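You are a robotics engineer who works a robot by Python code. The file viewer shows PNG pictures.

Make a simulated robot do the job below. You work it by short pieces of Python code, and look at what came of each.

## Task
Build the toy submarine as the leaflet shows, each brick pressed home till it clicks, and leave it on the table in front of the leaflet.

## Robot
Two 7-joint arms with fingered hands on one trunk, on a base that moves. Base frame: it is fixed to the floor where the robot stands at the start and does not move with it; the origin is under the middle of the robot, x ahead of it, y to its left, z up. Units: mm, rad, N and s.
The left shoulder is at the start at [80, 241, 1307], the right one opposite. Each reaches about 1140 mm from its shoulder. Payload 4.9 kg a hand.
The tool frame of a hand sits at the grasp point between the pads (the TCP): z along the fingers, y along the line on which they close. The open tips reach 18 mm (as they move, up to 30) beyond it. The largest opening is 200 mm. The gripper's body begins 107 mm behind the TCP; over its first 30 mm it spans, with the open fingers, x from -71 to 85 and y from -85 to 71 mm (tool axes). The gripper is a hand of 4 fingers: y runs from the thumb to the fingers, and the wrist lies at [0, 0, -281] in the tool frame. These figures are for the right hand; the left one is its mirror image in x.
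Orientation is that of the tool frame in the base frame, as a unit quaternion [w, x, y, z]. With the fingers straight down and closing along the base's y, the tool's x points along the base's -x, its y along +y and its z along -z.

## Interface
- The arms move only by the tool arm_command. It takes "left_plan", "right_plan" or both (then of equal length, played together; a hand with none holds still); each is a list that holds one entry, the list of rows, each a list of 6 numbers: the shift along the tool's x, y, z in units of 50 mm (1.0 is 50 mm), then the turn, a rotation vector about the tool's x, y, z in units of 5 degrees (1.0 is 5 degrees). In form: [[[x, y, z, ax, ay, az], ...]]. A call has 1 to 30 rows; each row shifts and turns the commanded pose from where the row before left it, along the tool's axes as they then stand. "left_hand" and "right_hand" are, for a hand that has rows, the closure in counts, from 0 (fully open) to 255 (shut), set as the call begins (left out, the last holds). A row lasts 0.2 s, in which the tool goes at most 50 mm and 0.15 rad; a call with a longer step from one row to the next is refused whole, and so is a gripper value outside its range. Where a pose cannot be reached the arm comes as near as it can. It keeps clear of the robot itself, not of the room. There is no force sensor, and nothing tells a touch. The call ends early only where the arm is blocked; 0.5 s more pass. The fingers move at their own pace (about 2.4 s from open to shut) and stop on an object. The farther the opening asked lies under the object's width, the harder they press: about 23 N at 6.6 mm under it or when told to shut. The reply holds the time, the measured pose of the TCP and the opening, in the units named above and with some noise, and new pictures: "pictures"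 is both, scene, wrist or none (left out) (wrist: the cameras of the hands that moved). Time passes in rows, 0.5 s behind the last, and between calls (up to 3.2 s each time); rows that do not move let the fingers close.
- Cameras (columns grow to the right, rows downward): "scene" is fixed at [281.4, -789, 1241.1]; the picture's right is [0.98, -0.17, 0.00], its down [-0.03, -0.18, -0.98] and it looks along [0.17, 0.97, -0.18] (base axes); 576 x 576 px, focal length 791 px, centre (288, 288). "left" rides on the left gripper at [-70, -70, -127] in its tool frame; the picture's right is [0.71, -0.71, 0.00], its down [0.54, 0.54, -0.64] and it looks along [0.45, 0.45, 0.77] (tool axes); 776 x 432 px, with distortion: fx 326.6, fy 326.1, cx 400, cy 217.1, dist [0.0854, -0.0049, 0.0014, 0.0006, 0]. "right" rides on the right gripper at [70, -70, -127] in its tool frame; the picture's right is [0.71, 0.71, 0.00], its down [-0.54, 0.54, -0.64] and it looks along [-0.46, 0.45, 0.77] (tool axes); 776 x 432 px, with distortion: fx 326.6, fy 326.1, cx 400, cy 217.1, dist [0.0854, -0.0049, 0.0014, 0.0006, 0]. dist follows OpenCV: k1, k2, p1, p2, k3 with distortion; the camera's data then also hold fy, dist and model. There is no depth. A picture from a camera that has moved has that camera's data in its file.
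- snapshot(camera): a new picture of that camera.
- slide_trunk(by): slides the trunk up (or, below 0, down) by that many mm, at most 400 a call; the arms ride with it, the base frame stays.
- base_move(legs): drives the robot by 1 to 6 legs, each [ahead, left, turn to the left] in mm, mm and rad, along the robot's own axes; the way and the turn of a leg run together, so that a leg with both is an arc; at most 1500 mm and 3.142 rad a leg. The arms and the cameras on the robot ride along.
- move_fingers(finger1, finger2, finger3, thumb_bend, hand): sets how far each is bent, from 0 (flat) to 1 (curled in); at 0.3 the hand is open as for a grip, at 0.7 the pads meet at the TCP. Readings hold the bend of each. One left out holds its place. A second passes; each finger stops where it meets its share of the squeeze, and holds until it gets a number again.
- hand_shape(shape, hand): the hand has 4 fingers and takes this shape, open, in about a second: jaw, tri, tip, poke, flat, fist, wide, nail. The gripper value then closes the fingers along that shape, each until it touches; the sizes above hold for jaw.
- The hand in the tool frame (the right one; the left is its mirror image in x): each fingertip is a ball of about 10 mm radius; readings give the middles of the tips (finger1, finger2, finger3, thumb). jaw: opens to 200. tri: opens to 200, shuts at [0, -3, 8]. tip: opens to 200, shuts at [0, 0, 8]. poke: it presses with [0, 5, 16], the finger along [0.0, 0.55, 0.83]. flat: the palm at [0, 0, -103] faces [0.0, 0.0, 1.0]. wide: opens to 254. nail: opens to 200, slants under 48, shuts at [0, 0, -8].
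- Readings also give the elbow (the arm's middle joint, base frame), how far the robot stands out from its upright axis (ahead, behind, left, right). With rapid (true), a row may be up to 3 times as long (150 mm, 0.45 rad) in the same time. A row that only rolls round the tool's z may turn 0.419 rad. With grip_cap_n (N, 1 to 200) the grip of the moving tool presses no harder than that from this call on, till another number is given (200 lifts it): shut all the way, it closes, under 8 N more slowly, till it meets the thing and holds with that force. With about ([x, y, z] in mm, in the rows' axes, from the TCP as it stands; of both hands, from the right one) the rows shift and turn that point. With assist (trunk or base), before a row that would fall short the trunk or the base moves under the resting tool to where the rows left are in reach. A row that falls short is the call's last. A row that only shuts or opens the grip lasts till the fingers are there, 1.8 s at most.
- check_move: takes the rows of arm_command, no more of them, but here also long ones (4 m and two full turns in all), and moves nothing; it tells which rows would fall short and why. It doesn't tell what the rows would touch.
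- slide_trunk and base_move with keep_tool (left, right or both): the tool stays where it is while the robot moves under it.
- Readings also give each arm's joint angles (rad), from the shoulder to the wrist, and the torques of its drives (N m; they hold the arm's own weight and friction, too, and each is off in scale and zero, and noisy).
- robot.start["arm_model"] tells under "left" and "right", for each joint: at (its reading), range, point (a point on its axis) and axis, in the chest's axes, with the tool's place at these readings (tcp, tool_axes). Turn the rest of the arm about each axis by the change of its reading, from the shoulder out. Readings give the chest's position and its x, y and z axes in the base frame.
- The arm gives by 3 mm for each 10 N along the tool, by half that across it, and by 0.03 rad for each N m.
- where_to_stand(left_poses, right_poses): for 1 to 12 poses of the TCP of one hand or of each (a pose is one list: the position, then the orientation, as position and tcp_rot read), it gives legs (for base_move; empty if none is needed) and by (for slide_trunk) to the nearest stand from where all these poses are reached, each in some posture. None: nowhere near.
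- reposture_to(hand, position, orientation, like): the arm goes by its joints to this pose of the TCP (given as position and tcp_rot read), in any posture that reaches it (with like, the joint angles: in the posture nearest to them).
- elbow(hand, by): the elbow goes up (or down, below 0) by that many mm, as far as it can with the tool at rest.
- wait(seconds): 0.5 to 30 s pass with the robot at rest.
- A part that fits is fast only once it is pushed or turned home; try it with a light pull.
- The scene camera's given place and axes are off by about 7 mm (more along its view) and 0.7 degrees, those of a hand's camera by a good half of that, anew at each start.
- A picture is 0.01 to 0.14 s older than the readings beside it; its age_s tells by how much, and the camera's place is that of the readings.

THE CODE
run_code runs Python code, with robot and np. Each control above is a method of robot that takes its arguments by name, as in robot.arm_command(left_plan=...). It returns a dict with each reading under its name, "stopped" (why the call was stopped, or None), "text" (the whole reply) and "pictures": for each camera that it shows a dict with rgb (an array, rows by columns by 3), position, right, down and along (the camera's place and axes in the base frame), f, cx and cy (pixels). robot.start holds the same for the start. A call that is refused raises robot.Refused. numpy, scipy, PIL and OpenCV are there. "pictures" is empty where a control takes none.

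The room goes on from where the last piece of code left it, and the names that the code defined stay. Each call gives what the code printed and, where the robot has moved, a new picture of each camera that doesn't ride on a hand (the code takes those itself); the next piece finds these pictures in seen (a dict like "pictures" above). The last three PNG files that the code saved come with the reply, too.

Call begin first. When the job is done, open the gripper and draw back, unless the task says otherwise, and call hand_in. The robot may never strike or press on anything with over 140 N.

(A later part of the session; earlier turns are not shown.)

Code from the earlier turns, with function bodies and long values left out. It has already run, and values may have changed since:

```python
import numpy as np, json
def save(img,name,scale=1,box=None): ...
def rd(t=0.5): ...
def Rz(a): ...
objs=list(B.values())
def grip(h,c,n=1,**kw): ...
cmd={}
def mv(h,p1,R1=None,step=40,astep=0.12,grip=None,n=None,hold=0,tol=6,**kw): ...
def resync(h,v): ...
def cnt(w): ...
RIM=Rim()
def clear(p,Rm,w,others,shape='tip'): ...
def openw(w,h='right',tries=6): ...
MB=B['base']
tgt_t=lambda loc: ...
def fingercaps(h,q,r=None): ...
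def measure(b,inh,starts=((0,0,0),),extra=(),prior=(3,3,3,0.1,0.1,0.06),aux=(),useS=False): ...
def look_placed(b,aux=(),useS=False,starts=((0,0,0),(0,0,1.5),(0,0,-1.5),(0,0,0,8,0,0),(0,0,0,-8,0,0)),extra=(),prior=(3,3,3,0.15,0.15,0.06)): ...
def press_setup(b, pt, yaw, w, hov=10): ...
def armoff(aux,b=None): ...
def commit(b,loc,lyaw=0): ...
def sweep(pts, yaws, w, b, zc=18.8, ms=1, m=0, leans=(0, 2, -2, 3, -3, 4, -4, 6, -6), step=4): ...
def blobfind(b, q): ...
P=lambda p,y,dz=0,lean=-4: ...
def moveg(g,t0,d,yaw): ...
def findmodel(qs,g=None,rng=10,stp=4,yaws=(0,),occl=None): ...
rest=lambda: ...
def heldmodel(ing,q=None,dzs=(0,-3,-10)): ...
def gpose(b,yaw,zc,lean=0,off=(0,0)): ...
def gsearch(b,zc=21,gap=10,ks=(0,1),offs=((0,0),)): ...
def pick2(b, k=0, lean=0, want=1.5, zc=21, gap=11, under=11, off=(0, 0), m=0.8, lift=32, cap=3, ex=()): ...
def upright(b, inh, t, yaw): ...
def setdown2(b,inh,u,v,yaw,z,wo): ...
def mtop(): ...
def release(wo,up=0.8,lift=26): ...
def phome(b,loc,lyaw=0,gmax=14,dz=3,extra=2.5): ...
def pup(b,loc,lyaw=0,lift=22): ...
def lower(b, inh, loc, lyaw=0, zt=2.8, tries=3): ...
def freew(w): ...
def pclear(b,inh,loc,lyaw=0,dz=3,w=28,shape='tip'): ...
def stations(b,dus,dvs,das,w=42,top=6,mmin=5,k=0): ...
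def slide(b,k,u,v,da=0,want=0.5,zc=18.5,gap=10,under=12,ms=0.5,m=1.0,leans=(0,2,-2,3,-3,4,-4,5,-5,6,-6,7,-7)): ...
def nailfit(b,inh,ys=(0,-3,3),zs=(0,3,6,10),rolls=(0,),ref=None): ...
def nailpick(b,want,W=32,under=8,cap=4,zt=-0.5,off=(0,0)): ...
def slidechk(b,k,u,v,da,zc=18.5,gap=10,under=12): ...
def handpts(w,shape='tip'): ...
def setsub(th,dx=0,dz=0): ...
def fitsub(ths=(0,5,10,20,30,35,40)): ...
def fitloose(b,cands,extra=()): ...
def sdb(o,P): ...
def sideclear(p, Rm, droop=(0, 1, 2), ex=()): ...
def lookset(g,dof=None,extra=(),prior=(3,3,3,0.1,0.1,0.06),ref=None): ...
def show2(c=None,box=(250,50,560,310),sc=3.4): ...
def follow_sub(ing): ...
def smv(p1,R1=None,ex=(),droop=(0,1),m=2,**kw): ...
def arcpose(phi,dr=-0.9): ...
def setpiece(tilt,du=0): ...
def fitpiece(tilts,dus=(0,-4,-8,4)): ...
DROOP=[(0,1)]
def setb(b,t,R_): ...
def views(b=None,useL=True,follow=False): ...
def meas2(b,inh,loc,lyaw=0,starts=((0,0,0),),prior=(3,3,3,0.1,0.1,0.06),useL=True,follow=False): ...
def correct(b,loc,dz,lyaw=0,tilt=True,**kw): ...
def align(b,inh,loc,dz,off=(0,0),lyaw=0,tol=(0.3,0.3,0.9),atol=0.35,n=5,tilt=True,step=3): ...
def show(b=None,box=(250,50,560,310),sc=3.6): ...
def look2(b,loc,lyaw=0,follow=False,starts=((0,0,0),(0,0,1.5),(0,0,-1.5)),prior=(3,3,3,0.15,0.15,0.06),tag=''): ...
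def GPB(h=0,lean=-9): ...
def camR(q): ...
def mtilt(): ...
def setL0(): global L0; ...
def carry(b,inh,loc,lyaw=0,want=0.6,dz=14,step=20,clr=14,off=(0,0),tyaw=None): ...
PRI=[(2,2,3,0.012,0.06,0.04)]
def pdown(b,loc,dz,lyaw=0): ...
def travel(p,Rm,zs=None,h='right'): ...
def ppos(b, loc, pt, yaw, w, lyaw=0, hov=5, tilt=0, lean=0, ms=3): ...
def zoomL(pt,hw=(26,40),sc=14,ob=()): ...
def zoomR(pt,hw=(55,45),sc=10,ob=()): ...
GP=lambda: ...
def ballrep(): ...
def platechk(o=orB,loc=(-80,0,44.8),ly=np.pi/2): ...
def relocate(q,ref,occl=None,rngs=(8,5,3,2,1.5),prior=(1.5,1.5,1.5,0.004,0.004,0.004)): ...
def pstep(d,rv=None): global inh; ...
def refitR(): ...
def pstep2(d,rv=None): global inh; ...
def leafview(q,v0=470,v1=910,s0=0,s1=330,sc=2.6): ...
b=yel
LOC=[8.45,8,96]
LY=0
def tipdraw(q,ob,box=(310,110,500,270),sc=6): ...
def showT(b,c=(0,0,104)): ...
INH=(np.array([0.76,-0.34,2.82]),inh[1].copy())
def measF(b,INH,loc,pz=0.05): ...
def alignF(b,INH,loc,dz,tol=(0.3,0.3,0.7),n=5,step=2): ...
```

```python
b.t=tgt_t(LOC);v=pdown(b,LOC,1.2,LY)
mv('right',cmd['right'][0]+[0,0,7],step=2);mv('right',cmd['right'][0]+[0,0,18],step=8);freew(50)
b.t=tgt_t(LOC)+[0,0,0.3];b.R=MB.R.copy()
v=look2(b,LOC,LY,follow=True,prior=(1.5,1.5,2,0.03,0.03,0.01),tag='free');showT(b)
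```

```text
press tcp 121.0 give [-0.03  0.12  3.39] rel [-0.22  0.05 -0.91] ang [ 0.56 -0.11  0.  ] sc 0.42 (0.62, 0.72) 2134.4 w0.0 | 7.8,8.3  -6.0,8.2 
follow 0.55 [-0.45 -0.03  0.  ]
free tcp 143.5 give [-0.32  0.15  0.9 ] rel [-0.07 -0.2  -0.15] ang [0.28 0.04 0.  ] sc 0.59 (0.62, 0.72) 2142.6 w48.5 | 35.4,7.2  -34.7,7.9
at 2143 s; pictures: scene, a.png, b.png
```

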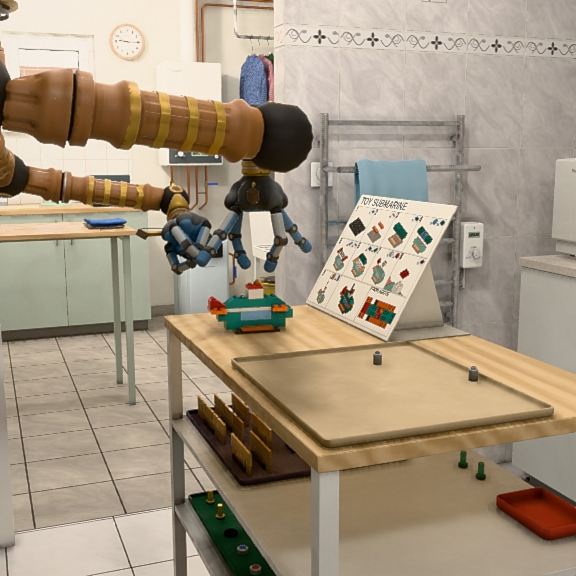

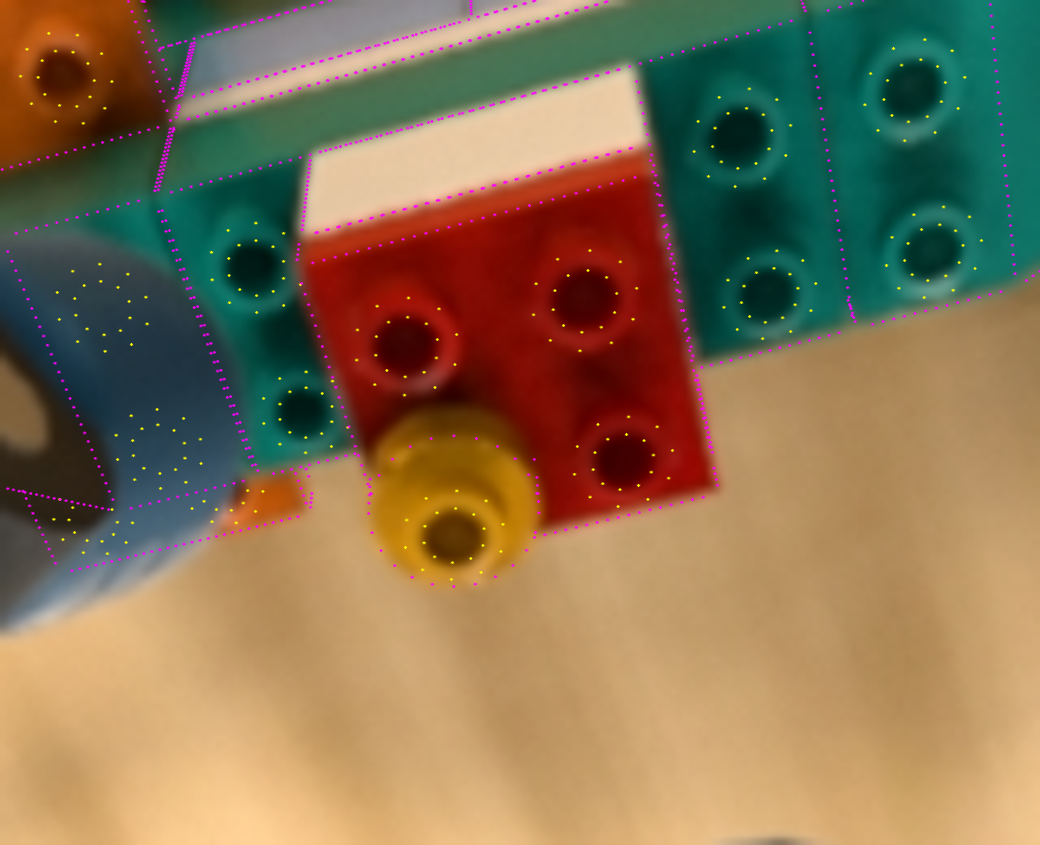

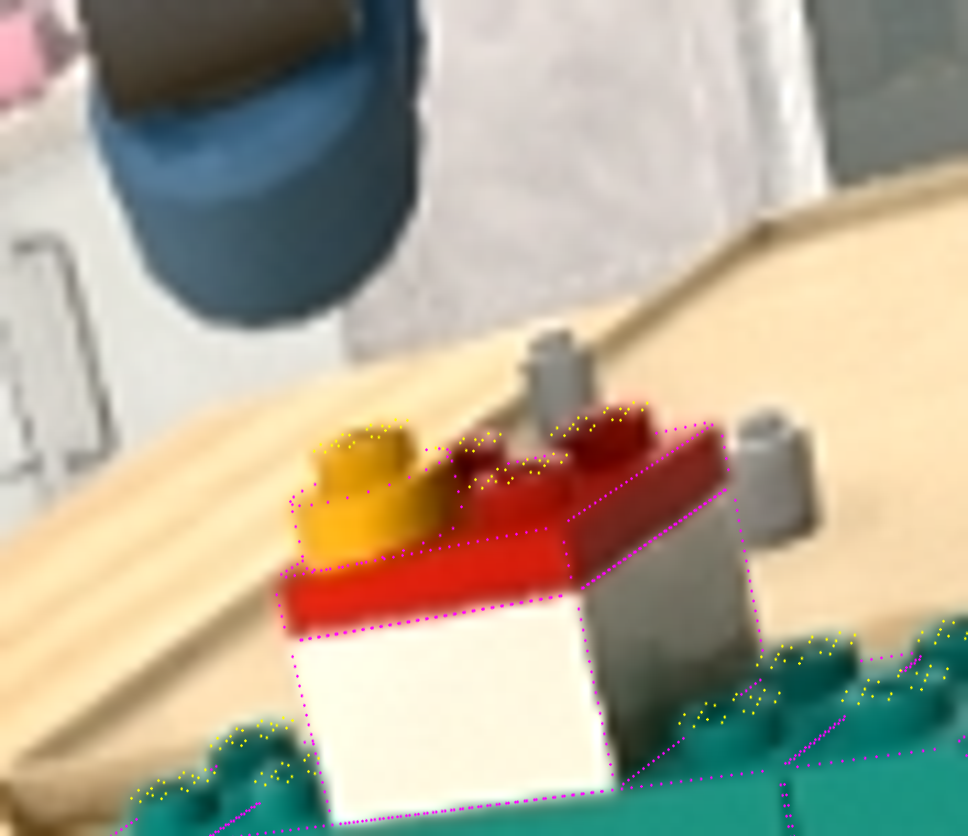

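```python
commit(b,LOC,LY)
for o in (gB,gA):
    for yw in np.arange(-0.6,1.9,0.2):
        print(o.name,'%.1f'%yw,clear(*gpose(o,yw,21.5),27,[x for x in objs if x is not o]),sideclear(*gpose(o,yw,21.5),ex=[o.name],droop=(0,1)))
print(RIM.__dict__ if hasattr(RIM,'__dict__') else RIM)
```

```text
gB -0.6 [(67.7, 'rim'), (4.8, 'rim')] [[(15.0, 'rim'), (25.1, 'gA')], [(5.9, 'rim'), (17.0, 'table')]]
gB -0.4 [(62.9, 'rim'), (5.1, 'rim')] [[(15.0, 'rim'), (28.0, 'table')], [(5.8, 'rim'), (17.0, 'table')]]
gB -0.2 [(59.4, 'rim'), (0.5, 'rim')] [[(18.5, 'rim'), (28.0, 'table')], [(4.0, 'rim'), (17.0, 'table')]]
gB 0.0 [(57.2, 'rim'), (1.0, 'rim')] [[(23.3, 'rim'), (28.0, 'table')], [(6.3, 'rim'), (17.0, 'table')]]
gB 0.2 [(56.5, 'rim'), (1.8, 'rim')] [[(25.2, 'rim'), (28.0, 'table')], [(7.7, 'rim'), (17.0, 'table')]]
gB 0.4 [(57.3, 'rim'), (0.9, 'rim')] [[(23.0, 'rim'), (28.0, 'table')], [(6.1, 'rim'), (17.0, 'table')]]
gB 0.6 [(59.6, 'rim'), (0.5, 'rim')] [[(18.1, 'rim'), (28.0, 'table')], [(4.0, 'rim'), (17.0, 'table')]]
gB 0.8 [(63.2, 'rim'), (5.9, 'rim')] [[(15.0, 'rim'), (28.0, 'table')], [(6.4, 'rim'), (17.0, 'table')]]
gB 1.0 [(68.2, 'rim'), (3.8, 'rim')] [[(15.0, 'rim'), (28.0, 'table')], [(5.2, 'rim'), (17.0, 'table')]]
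gB 1.2 [(73.4, 'rim'), (0.6, 'rim')] [[(20.7, 'rim'), (28.0, 'table')], [(5.2, 'rim'), (17.0, 'table')]]
gB 1.4 [(71.2, 'rim'), (6.2, 'rim')] [[(28.0, 'table'), (29.6, 'rim')], [(12.5, 'rim'), (17.0, 'table')]]
gB 1.6 [(68.9, 'rim'), (11.4, 'rim')] [[(28.0, 'table'), (35.7, 'rim')], [(17.0, 'table'), (18.2, 'rim')]]
gB 1.8 [(68.4, 'rim'), (12.8, 'rim')] [[(28.0, 'table'), (37.3, 'rim')], [(17.0, 'table'), (19.6, 'rim')]]
gA -0.6 [(-6.5, 'rim'), (24.4, 'gB')] [[(25.1, 'gB'), (28.0, 'table')], [(17.0, 'table'), (32.2, 'gB')]]
gA -0.4 [(-4.9, 'rim'), (49.1, 'gB')] [[(28.0, 'table'), (50.1, 'gB')], [(17.0, 'table'), (54.4, 'gB')]]
gA -0.2 [(-1.7, 'rim'), (77.5, 'gB')] [[(28.0, 'table'), (78.1, 'gB')], [(17.0, 'table'), (79.6, 'gB')]]
gA 0.0 [(2.4, 'rim'), (90.7, 'rim')] [[(28.0, 'table'), (101.6, 'rim')], [(17.0, 'table'), (93.7, 'rim')]]
gA 0.2 [(6.5, 'rim'), (92.7, 'rim')] [[(28.0, 'table'), (103.4, 'rim')], [(17.0, 'table'), (95.3, 'rim')]]
gA 0.4 [(2.1, 'rim'), (90.3, 'rim')] [[(28.0, 'table'), (101.3, 'rim')], [(17.0, 'table'), (93.4, 'rim')]]
gA 0.6 [(-2.0, 'rim'), (83.6, 'rim')] [[(28.0, 'table'), (95.7, 'rim')], [(17.0, 'table'), (86.7, 'rim')]]
gA 0.8 [(-5.2, 'rim'), (72.0, 'rim')] [[(28.0, 'table'), (87.1, 'rim')], [(17.0, 'table'), (75.7, 'rim')]]
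gA 1.0 [(-6.5, 'rim'), (55.7, 'rim')] [[(28.0, 'table'), (66.7, 'rim')], [(17.0, 'table'), (61.0, 'rim')]]
gA 1.2 [(-6.5, 'rim'), (36.2, 'rim')] [[(28.0, 'table'), (50.1, 'rim')], [(17.0, 'table'), (40.8, 'rim')]]
gA 1.4 [(-6.4, 'rim'), (15.0, 'rim')] [[(28.0, 'table'), (29.3, 'rim')], [(17.0, 'table'), (19.0, 'rim')]]
gA 1.6 [(-6.1, 'rim'), (0.5, 'rim')] [[(15.1, 'rim'), (28.0, 'table')], [(4.0, 'rim'), (17.0, 'table')]]
gA 1.8 [(-5.9, 'rim'), (5.6, 'rim')] [[(17.5, 'rim'), (28.0, 'table')], [(8.5, 'rim'), (17.0, 'table')]]
{}
at 2143 s; pictures: none, as the robot has not moved
```

```python
b=gB;LOC=[-7.55,-8,96];LY=0;DROOP[0]=(0,1,2)
b.R=Rz(1.6)
mv('right',cmd['right'][0]+[0,0,8],step=10)
q,inh=pick2(b,0,0,want=1.6,zc=21.5,off=(0.7,0.6),gap=11,under=10)
print(inh)
save(tipdraw(q,[b],box=(310,90,500,250)),'a.png')
```

```text
approach gB d [2.07 1.12 0.  ] rot [0. 0. 0.] n 55 med 0.35 sc 0.37 sd [0.17 0.18 0.   0.   0.   0.  ] arm [-0.32  0.88  2.01 -0.55 -0.14 -0.31]
clear [(68.6, 'rim'), (11.6, 'rim')] [-0.12 -1.32  0.23  0.12 -0.27  0.23]
closed 2155.2 w13.6 | 14.9,7.5  -14.8,7.3 | side 135,-3 -135,-4 
       2156.2 w13.6 | 14.9,7.5  -14.8,7.3 | side 132,-2 -131,-3
held [-0.55  0.74 23.93] [ 0.18 -0.55 -0.  ] score 0.51 2158.4 w13.6 | 14.9,7.5  -14.8,7.3 | side 132,-2 -131,-3
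(array([-0.55,  0.74, 23.93]), array([[-1.  ,  0.  , -0.  ],
       [ 0.  ,  1.  ,  0.01],
       [ 0.  ,  0.01, -1.  ]]))
at 2158 s; pictures: scene, a.png
```

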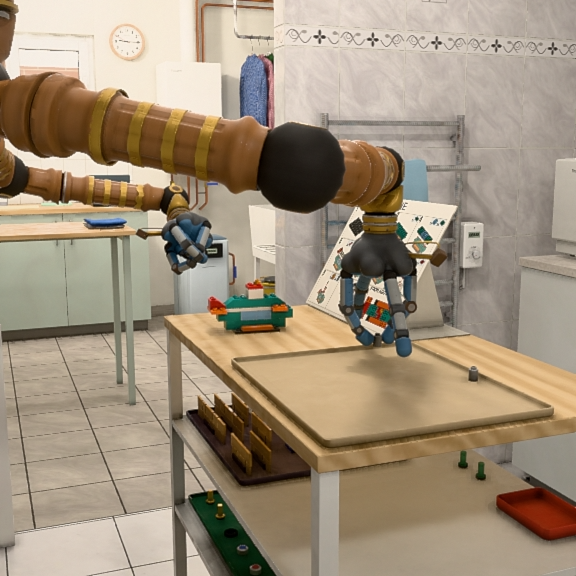

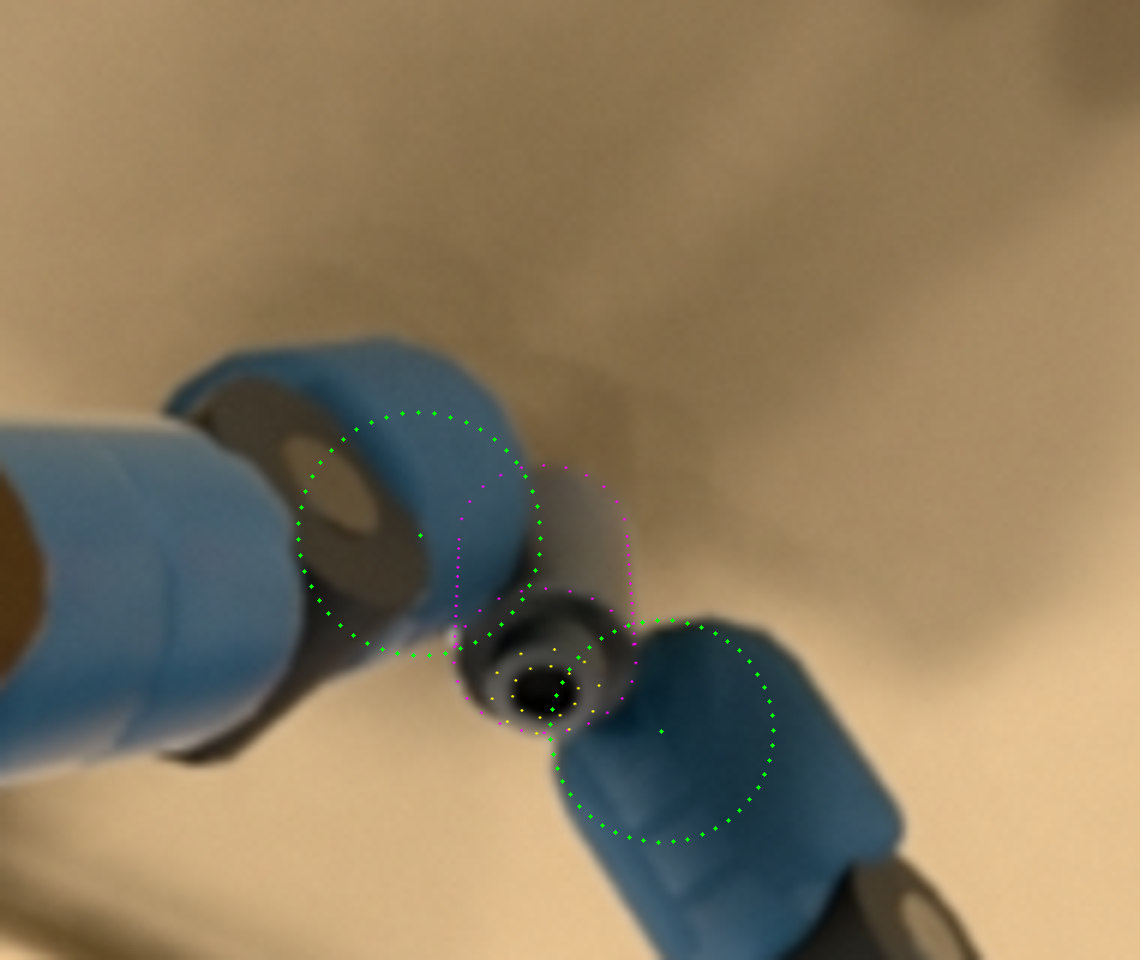

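```python
inh=(np.array([0.6,-0.45,21.8]),inh[1])
carry(b,inh,LOC,LY,want=-0.42,step=16,dz=22)
inh,v=meas2(b,inh,LOC,LY,follow=True,prior=(3,3,3,0.08,0.08,0.01));resync('right',v)
inh,v=meas2(b,inh,LOC,LY,prior=(3,3,3,0.08,0.08,0.01));showT(b,(-4,-4,116))
```

```text
tool yaw 1.60 -> -0.42 final side [[(71.7, 'slR'), (79.2, 'orB')], [(54.8, 'slR'), (62.7, 'orB')], [(39.4, 'slR'), (48.6, 'orB')]]
follow 0.46 [0.03 1.97 0.  ]
rel [-0.52 -1.55 25.52] ang [ 1.92 -0.92  0.  ] | inh [ 1.22 -0.36 20.47] arm [ 0.04 -0.07  2.19] sc 0.72 (0.46, 0.72) w13.0
rel [-0.52 -1.52 25.54] ang [ 2.02 -1.05  0.  ] | inh [ 1.2  -0.32 20.5 ] arm [-0.05 -0.01  0.05] sc 0.73 (0.47, 0.72) w13.0
at 2169 s; pictures: scene, a.png, b.png
```

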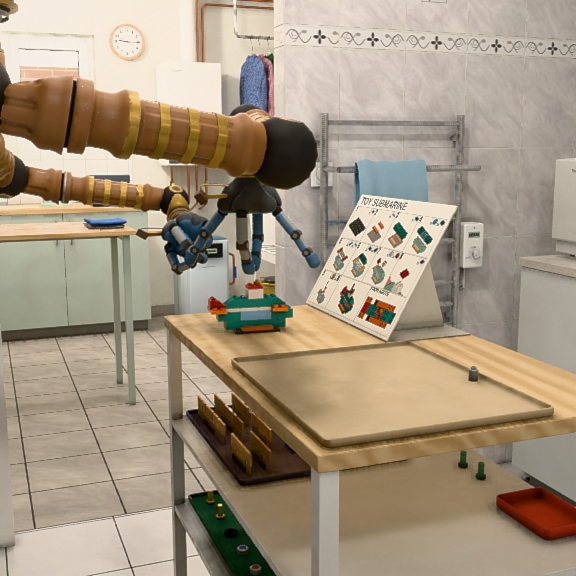

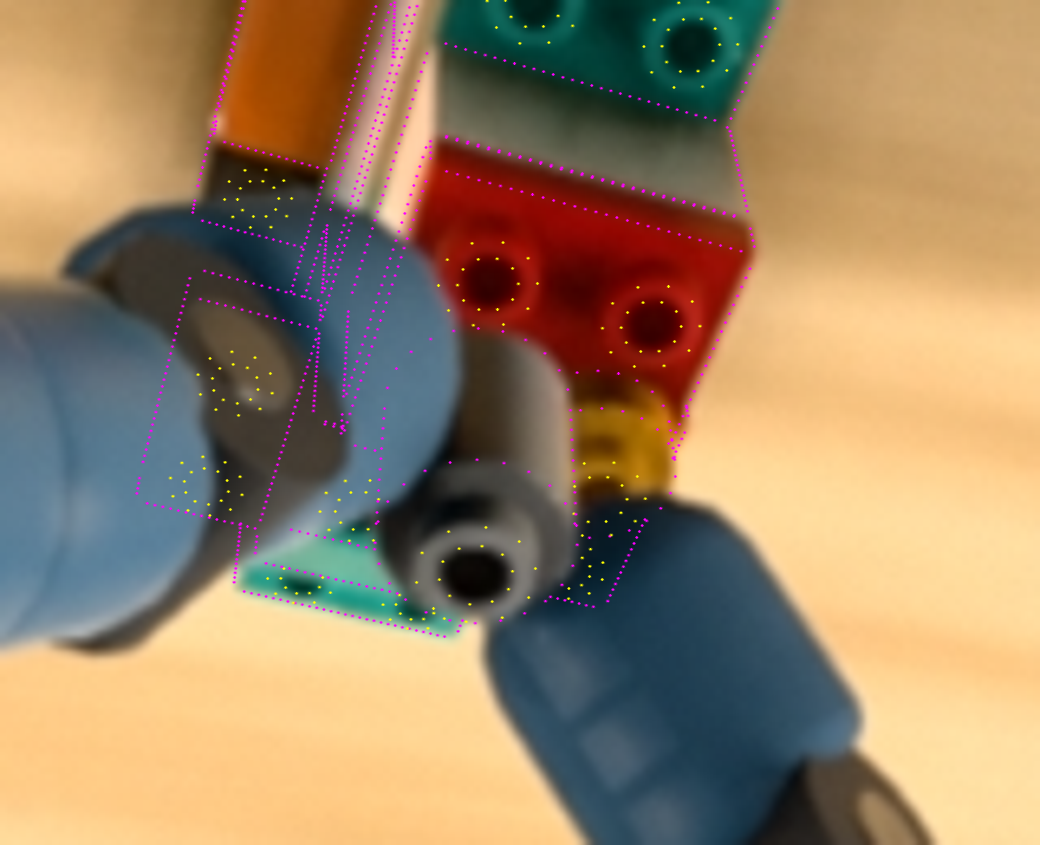

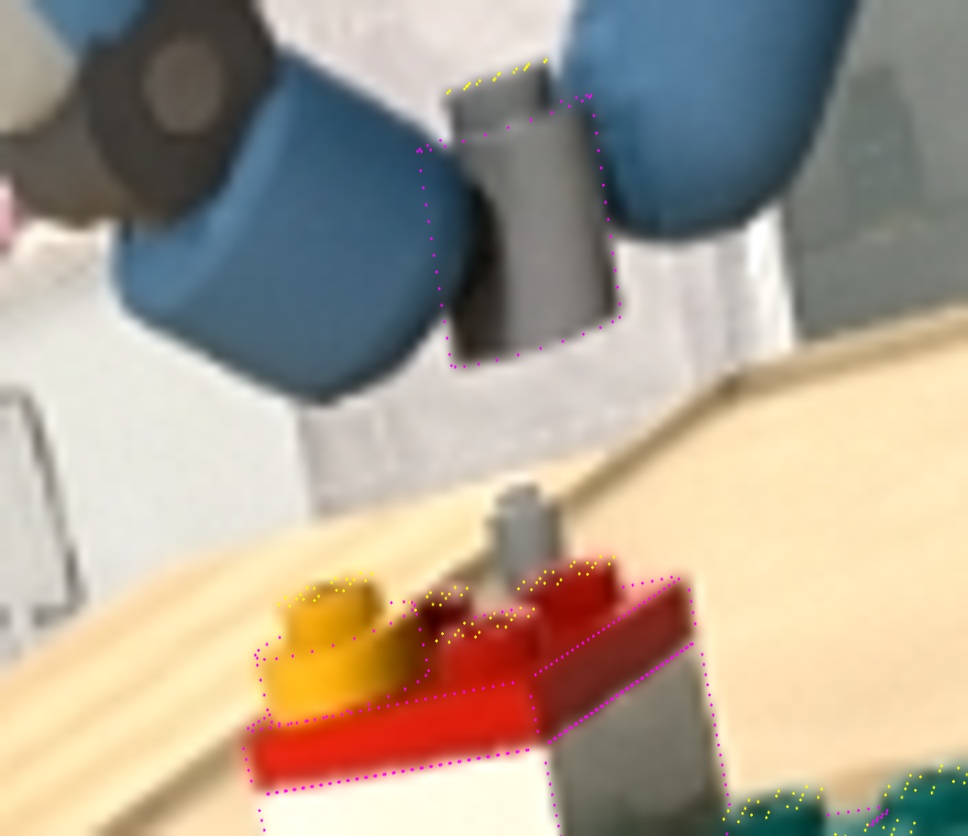

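```python
correct(b,LOC,17,0,tilt=True,step=4)
inh,v=meas2(b,inh,LOC,LY,prior=(3,3,3,0.08,0.08,0.01));resync('right',v)
INH=(inh[0].copy(),inh[1].copy())
def turnto(b,yaw):
    p0,R0=cmd['right'];ty=np.arctan2(-R0[1,0],-R0[0,0]);M=Rz(yaw-ty);smv(b.t+M@(p0-b.t),M@R0,ex=[b.name],droop=(0,1,2),astep=0.08)
turnto(b,MB.yaw+np.pi/4)
v=measF(b,INH,LOC);resync('right',v)
alignF(b,INH,LOC,8,tol=(0.6,0.6,1),n=2,step=3);alignF(b,INH,LOC,5.3);showT(b,(-2,-2,110))
```

```text
rel [-0.91 -0.14 16.53] ang [-0.14  0.27  0.  ] | inh [ 1.41 -0.62 19.99] arm [-0.51 -0.   -0.94] sc 0.68 (0.41, 0.72) w13.0
rigid [-1.83 -0.72 16.1 ] rel [-1.6  -0.71 16.1 ] ang [-0.33  0.37  0.  ] inh [ 1.25 -0.77 20.  ] arm [-0.84 -0.55 -0.44] sc 0.58 (0.58, 0.72) 2173.5 w13.0 | 15.7,7.7  -14.8,7.3 
rigid [-1.16  0.6   8.81] rel [-0.96  0.61  8.81] ang [-0.43  0.34  0.  ] inh [ 1.27 -0.76 20.  ] arm [-0.96  0.64  0.81] sc 0.58 (0.59, 0.72) 2174.6 w13.0 | 15.7,7.7  -14.8,7.3 
rigid [-0.07  0.03  7.57] rel [ 0.14 -0.    7.57] ang [-0.33  0.35  0.  ] inh [ 1.29 -0.79 20.  ] arm [ 0.15  0.   -0.43] sc 0.58 (0.58, 0.72) 2175.3 w13.0 | 15.7,7.7  -14.8,7.3 
rigid [0.34 0.72 5.68] rel [0.52 0.68 5.68] ang [-0.36  0.37  0.  ] inh [ 1.32 -0.77 20.  ] arm [0.55 0.7  0.38] sc 0.55 (0.58, 0.72) 2176.2 w13.0 | 15.7,7.7  -14.8,7.3 
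rigid [-0.09 -0.05  4.96] rel [ 0.11 -0.05  4.96] ang [-0.44  0.37  0.  ] inh [ 1.27 -0.76 20.  ] arm [ 0.07 -0.06 -0.35] sc 0.59 (0.6, 0.71) 2176.9 w13.0 | 15.7,7.7  -14.8,7.3
at 2177 s; pictures: scene, a.png, b.png
```

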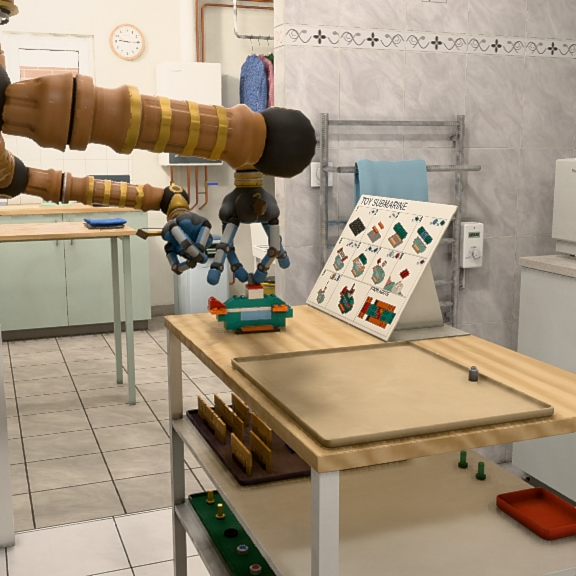

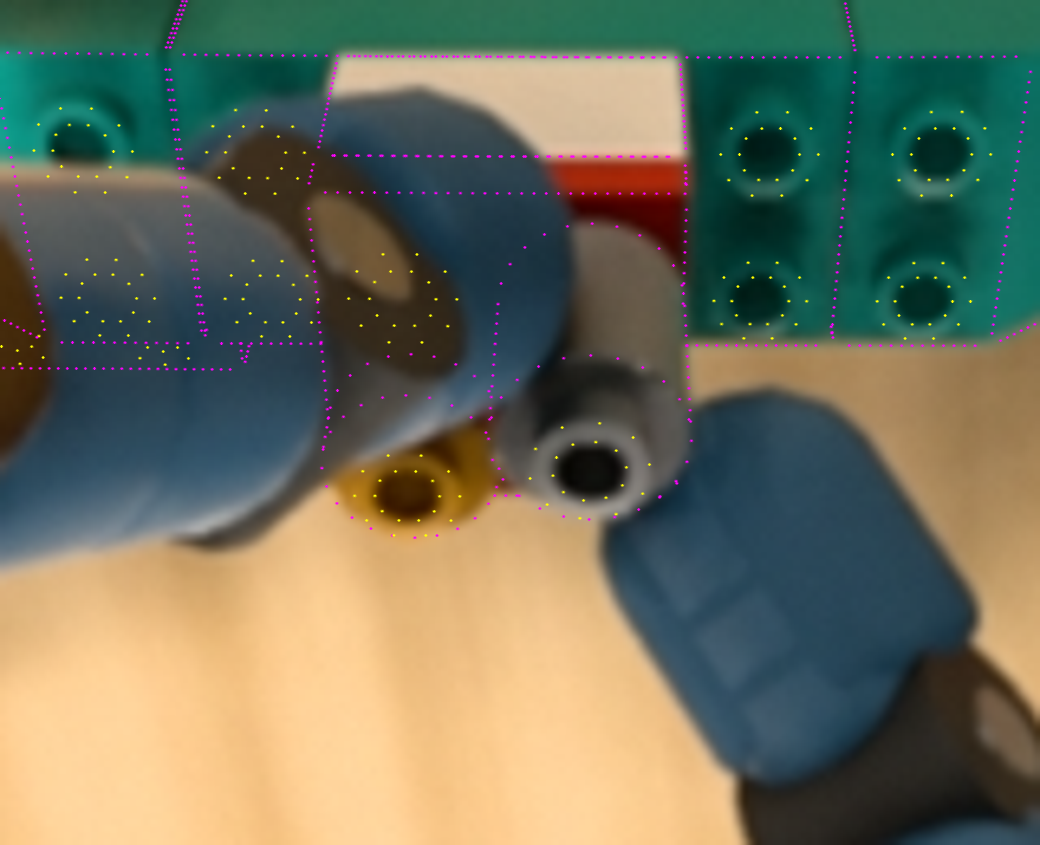

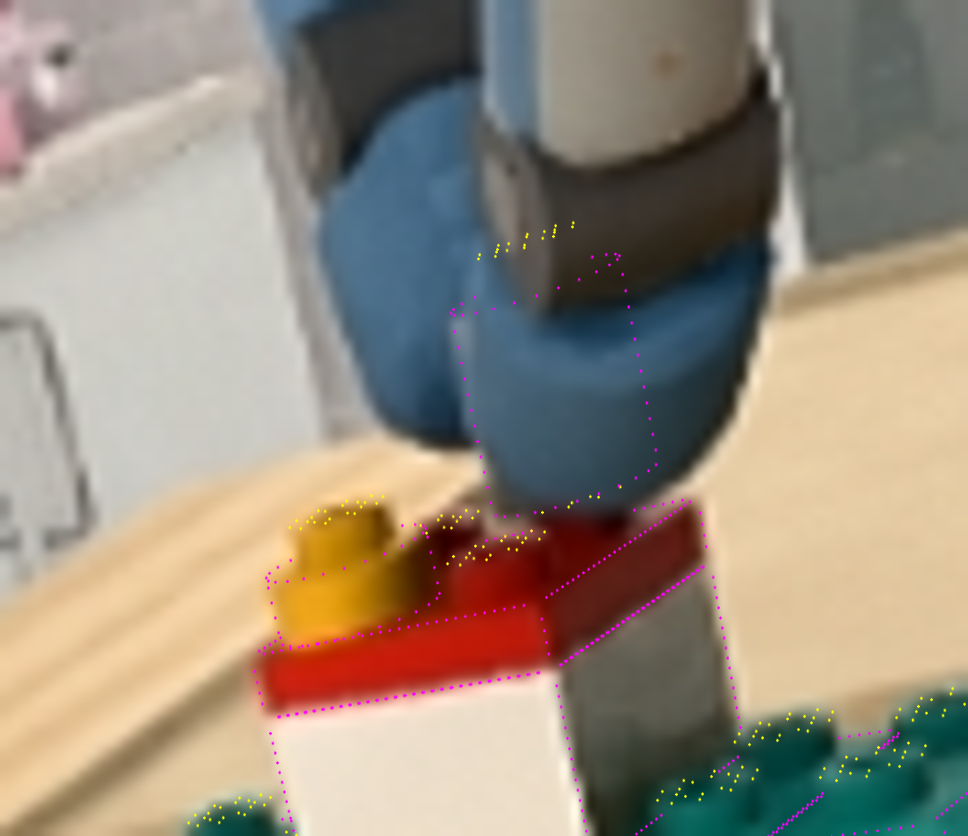

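```python
mv('right',cmd['right'][0]-[0,0,1.7],step=1.2);v=measF(b,INH,LOC)
grip('right',cnt(6),2,grip_cap_n=7);rd();v=measF(b,INH,LOC)
for i in range(2):
    mv('right',cmd['right'][0]-[0,0,1.2],step=1.2);v=measF(b,INH,LOC)
showT(b,(-2,-2,110))
```

```text
rigid [-0.36 -0.2   3.55] rel [-0.11 -0.07  3.55] ang [-0.37  0.33  0.  ] inh [ 1.14 -0.7  19.99] arm [-0.27 -0.18  0.3 ] sc 0.64 (0.59, 0.72) 2177.8 w13.1 | 15.7,7.7  -14.8,7.3 
rigid [-0.41 -0.15  3.32] rel [-0.36  0.39  3.32] ang [-0.4   0.35  0.  ] inh [ 1.   -0.27 19.98] arm [-0.31 -0.11  0.06] sc 0.57 (0.59, 0.72) 2179.2 w12.9 | 15.7,7.7  -15.5,7.1 
rigid [-0.22 -0.19  3.11] rel [-0.25  0.51  3.11] ang [-0.38  0.36  0.  ] inh [ 0.95 -0.1  19.98] arm [-0.12 -0.15  1.06] sc 0.56 (0.6, 0.72) 2180.1 w12.9 | 15.7,7.7  -14.3,7.5 
rigid [-0.2  -0.35  2.45] rel [-0.22  0.64  2.45] ang [-0.26  0.32  0.  ] inh [ 0.73  0.09 19.97] arm [-0.1  -0.36  1.6 ] sc 0.58 (0.59, 0.72) 2181.0 w13.1 | 15.7,7.7  -14.3,7.5
at 2181 s; pictures: scene, a.png, b.png
```

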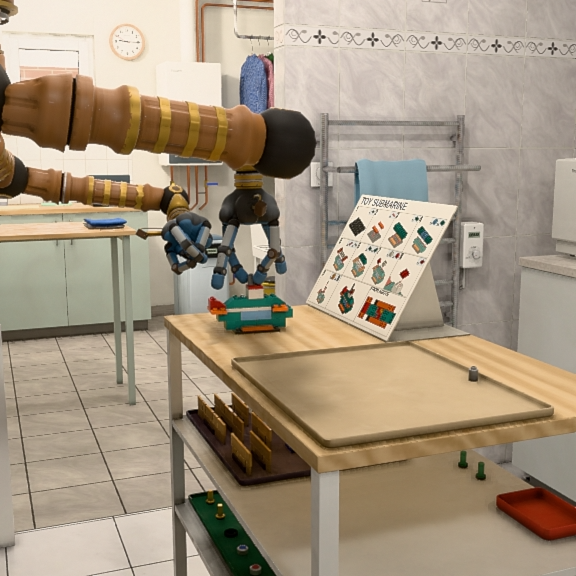

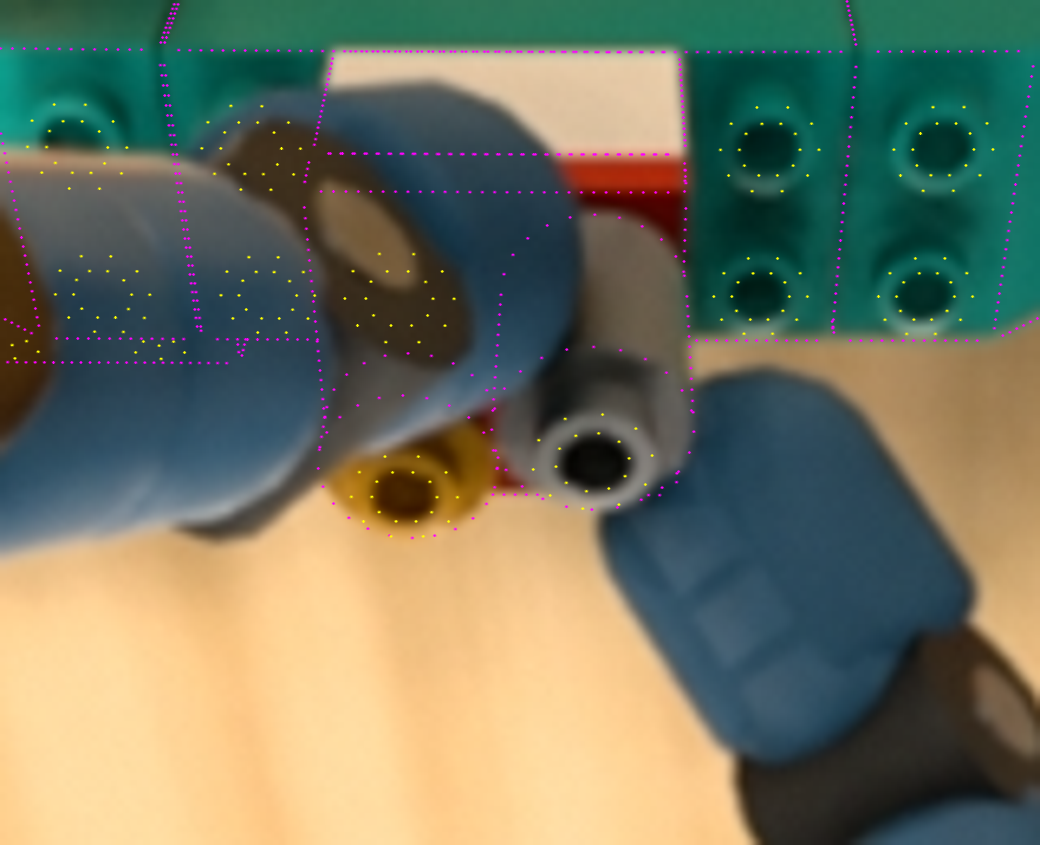

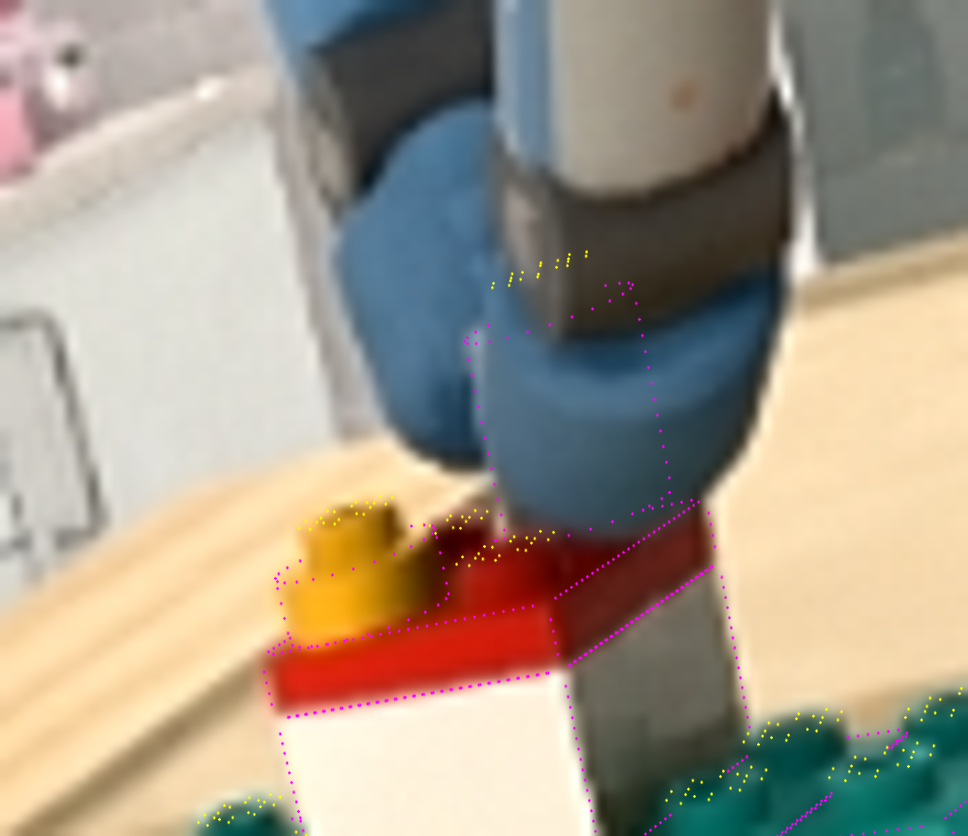

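```python
for i in range(2):
    mv('right',cmd['right'][0]-[0,0,1.1],step=1.2);v=measF(b,INH,LOC)
showT(b,(-2,-2,110))
```

```text
rigid [-0.02 -0.39  1.47] rel [-0.12  0.68  1.47] ang [-0.21  0.31  0.  ] inh [ 0.74  0.2  19.97] arm [ 0.08 -0.41  1.72] sc 0.61 (0.61, 0.72) 2181.7 w13.1 | 15.7,7.7  -14.3,7.5 
rigid [-0.35 -0.36  0.38] rel [-0.33  0.7   0.38] ang [-0.32  0.31  0.  ] inh [ 0.66  0.11 19.97] arm [-0.26 -0.35  1.73] sc 0.58 (0.57, 0.72) 2182.4 w13.1 | 15.7,7.7  -14.3,7.5
at 2182 s; pictures: scene, a.png, b.png
```

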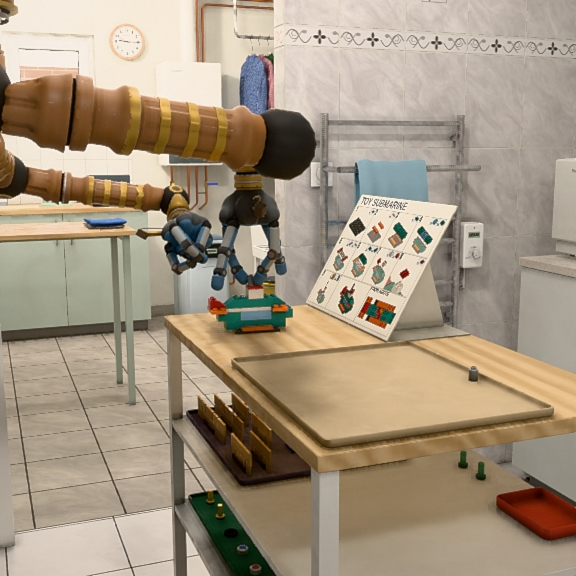

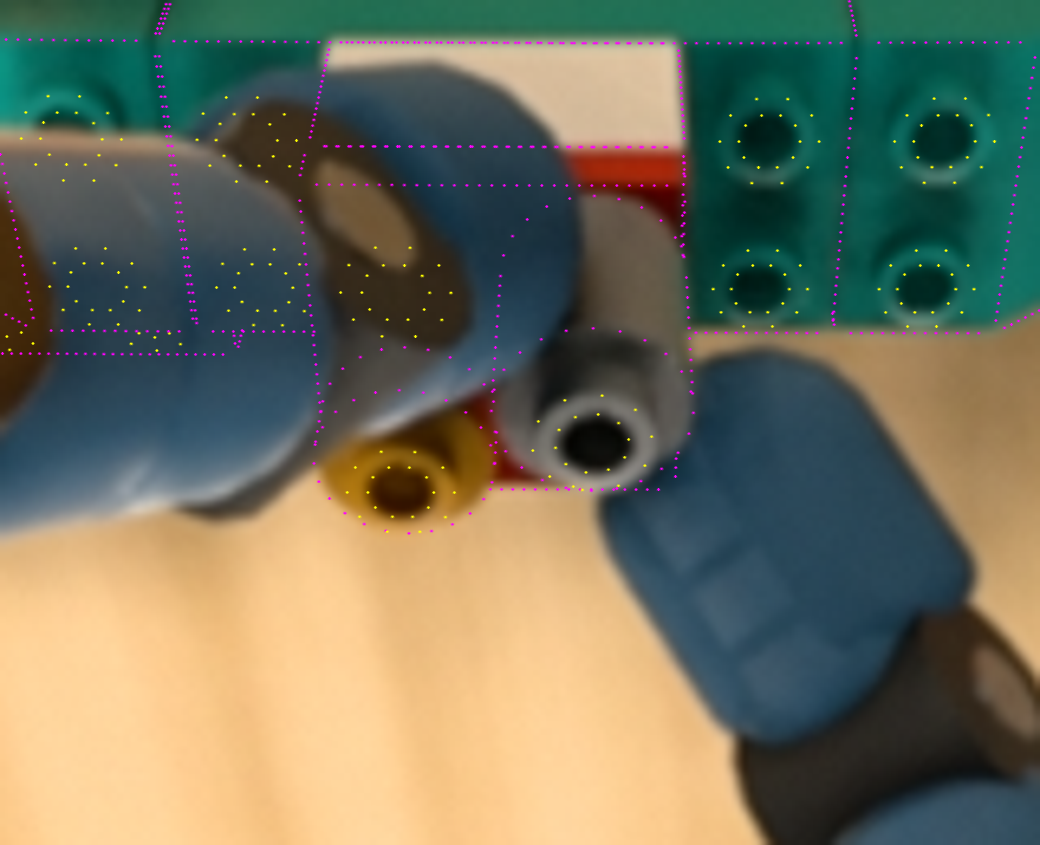

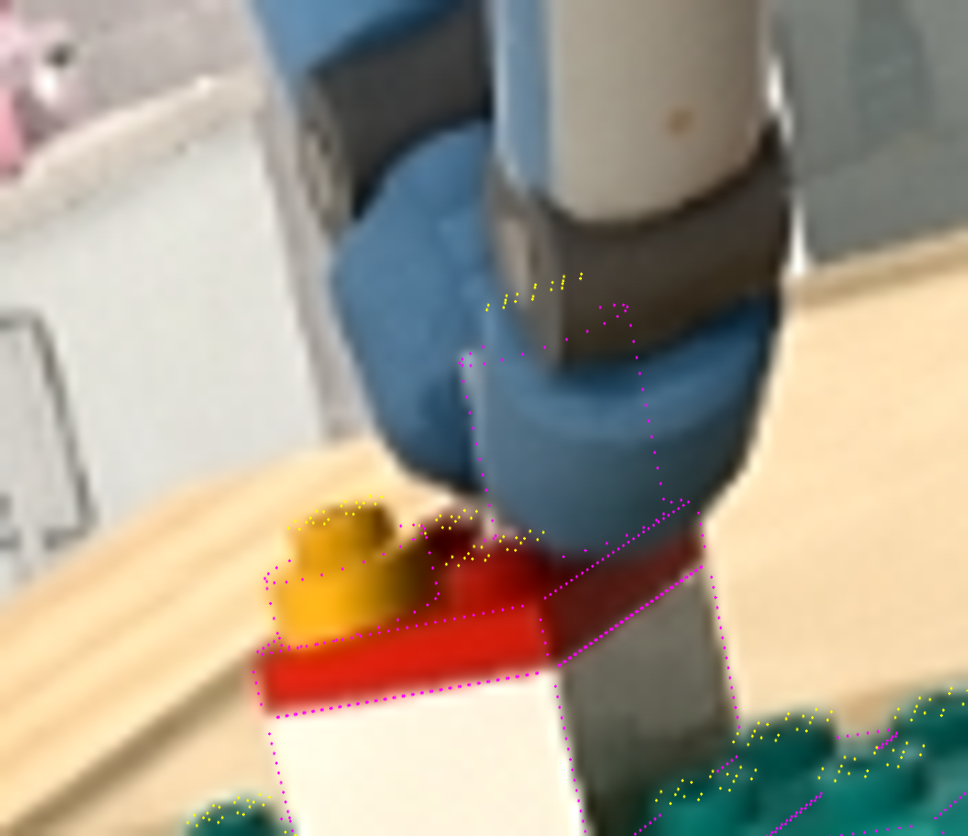

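```python
for i in range(4):
    mv('right',cmd['right'][0]-[0,0,0.9],step=1.2);v=measF(b,INH,LOC)
    if v[2]>2.7: break
showT(b,(-2,-2,110))
```

```text
rigid [-0.06 -0.21 -0.47] rel [-0.09  0.87 -0.47] ang [-0.43  0.41  0.  ] inh [ 0.68  0.16 19.97] arm [ 0.05 -0.15  1.77] sc 0.64 (0.59, 0.72) 2183.1 w13.1 | 15.7,7.7  -14.3,7.5 
rigid [-0.3  -0.43 -0.72] rel [-0.14  0.5  -0.72] ang [-0.33  0.36  0.  ] inh [ 0.65 -0.07 19.97] arm [-0.19 -0.42  2.42] sc 0.65 (0.59, 0.72) 2183.8 w13.5 | 14.5,7.1  -15.5,6.7 
rigid [-0.15 -0.44 -1.23] rel [-0.03  0.55 -1.23] ang [-0.3   0.35  0.  ] inh [ 0.63 -0.   19.97] arm [-0.05 -0.43  2.81] sc 0.62 (0.59, 0.72) 2184.5 w13.5 | 14.5,7.1  -15.5,6.7
at 2184 s; pictures: scene, a.png, b.png
```

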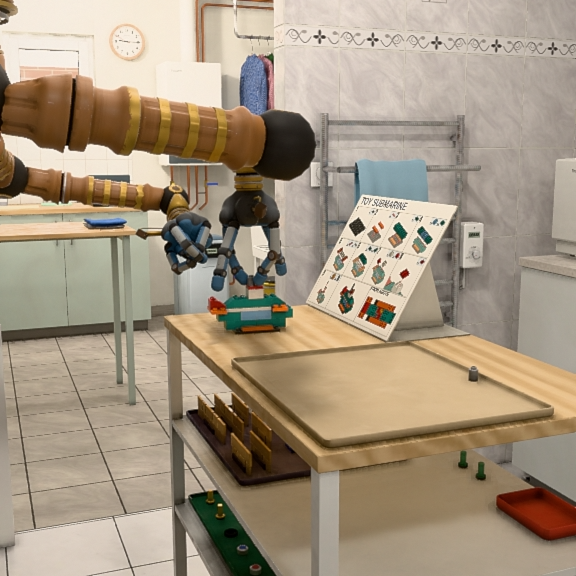

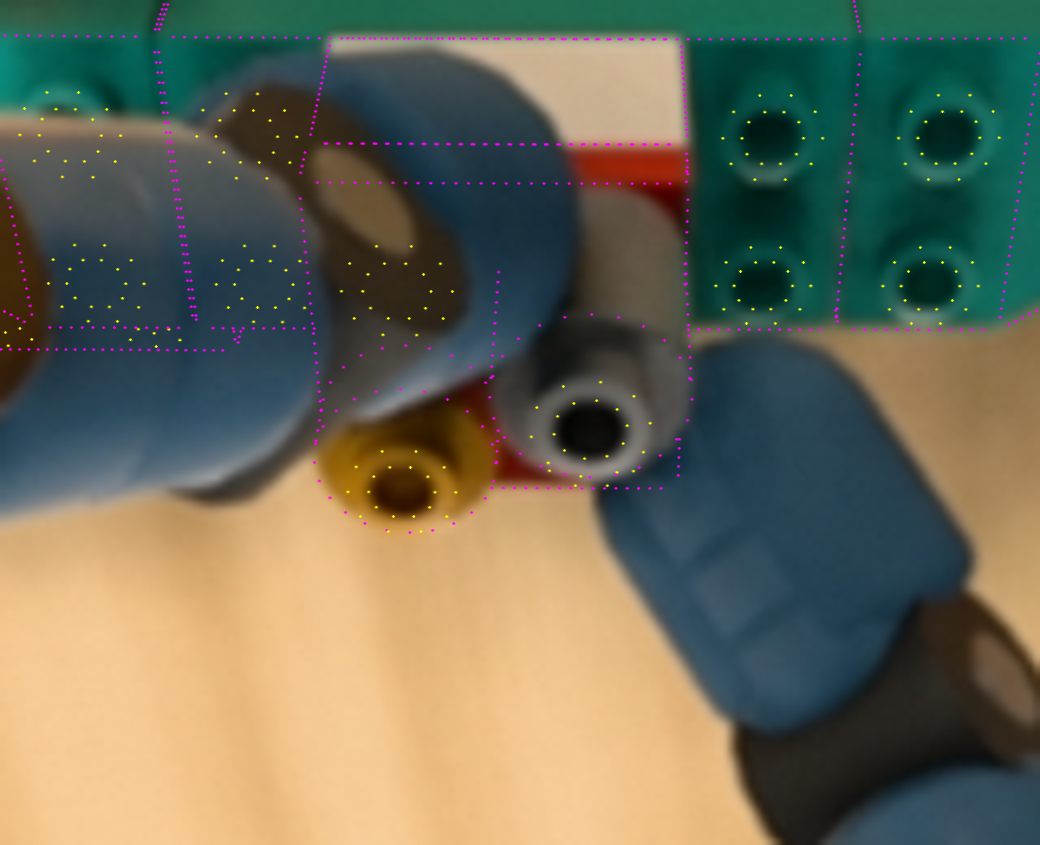

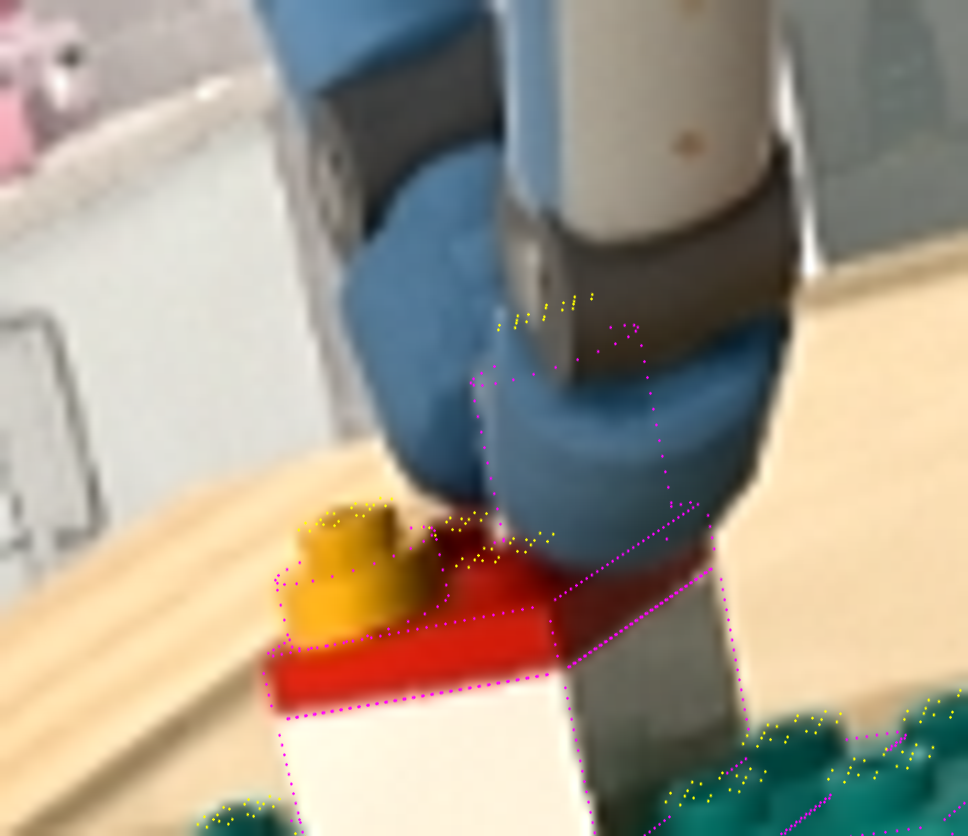

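```python
mv('right',cmd['right'][0]+[0,0,2.9],step=1.5);v=measF(b,INH,LOC)
openw(30);mv('right',cmd['right'][0]+[0,0,6],step=3);mv('right',cmd['right'][0]+[0,0,26],step=8)
b.t=tgt_t(LOC)+[0,0,0.3];b.R=MB.R.copy()
v=look2(b,LOC,LY,follow=True,prior=(1.5,1.5,2,0.04,0.04,0.01),tag='free');showT(b,(-2,-2,110));save(zoomL((-2,-2,106),hw=(30,36),sc=14),'c.png')
```

```text
rigid [-0.38 -0.58 -0.58] rel [ 0.02 -0.   -0.58] ang [-0.29  0.37  0.  ] inh [ 0.72 -0.49 19.98] arm [-0.27 -0.57  0.57] sc 0.65 (0.57, 0.72) 2185.4 w13.4 | 14.5,7.1  -15.5,6.7 
follow 0.57 [-0.49 -0.7   0.  ]
free tcp 146.8 give [ 0.04 -1.33 -0.  ] rel [-0.05 -0.11  0.32] ang [0.58 0.36 0.  ] sc 0.69 (0.6, 0.72) 2189.8 w29.9 | 25.0,8.3  -24.3,7.8
at 2190 s; pictures: scene, a.png, b.png, c.png
```

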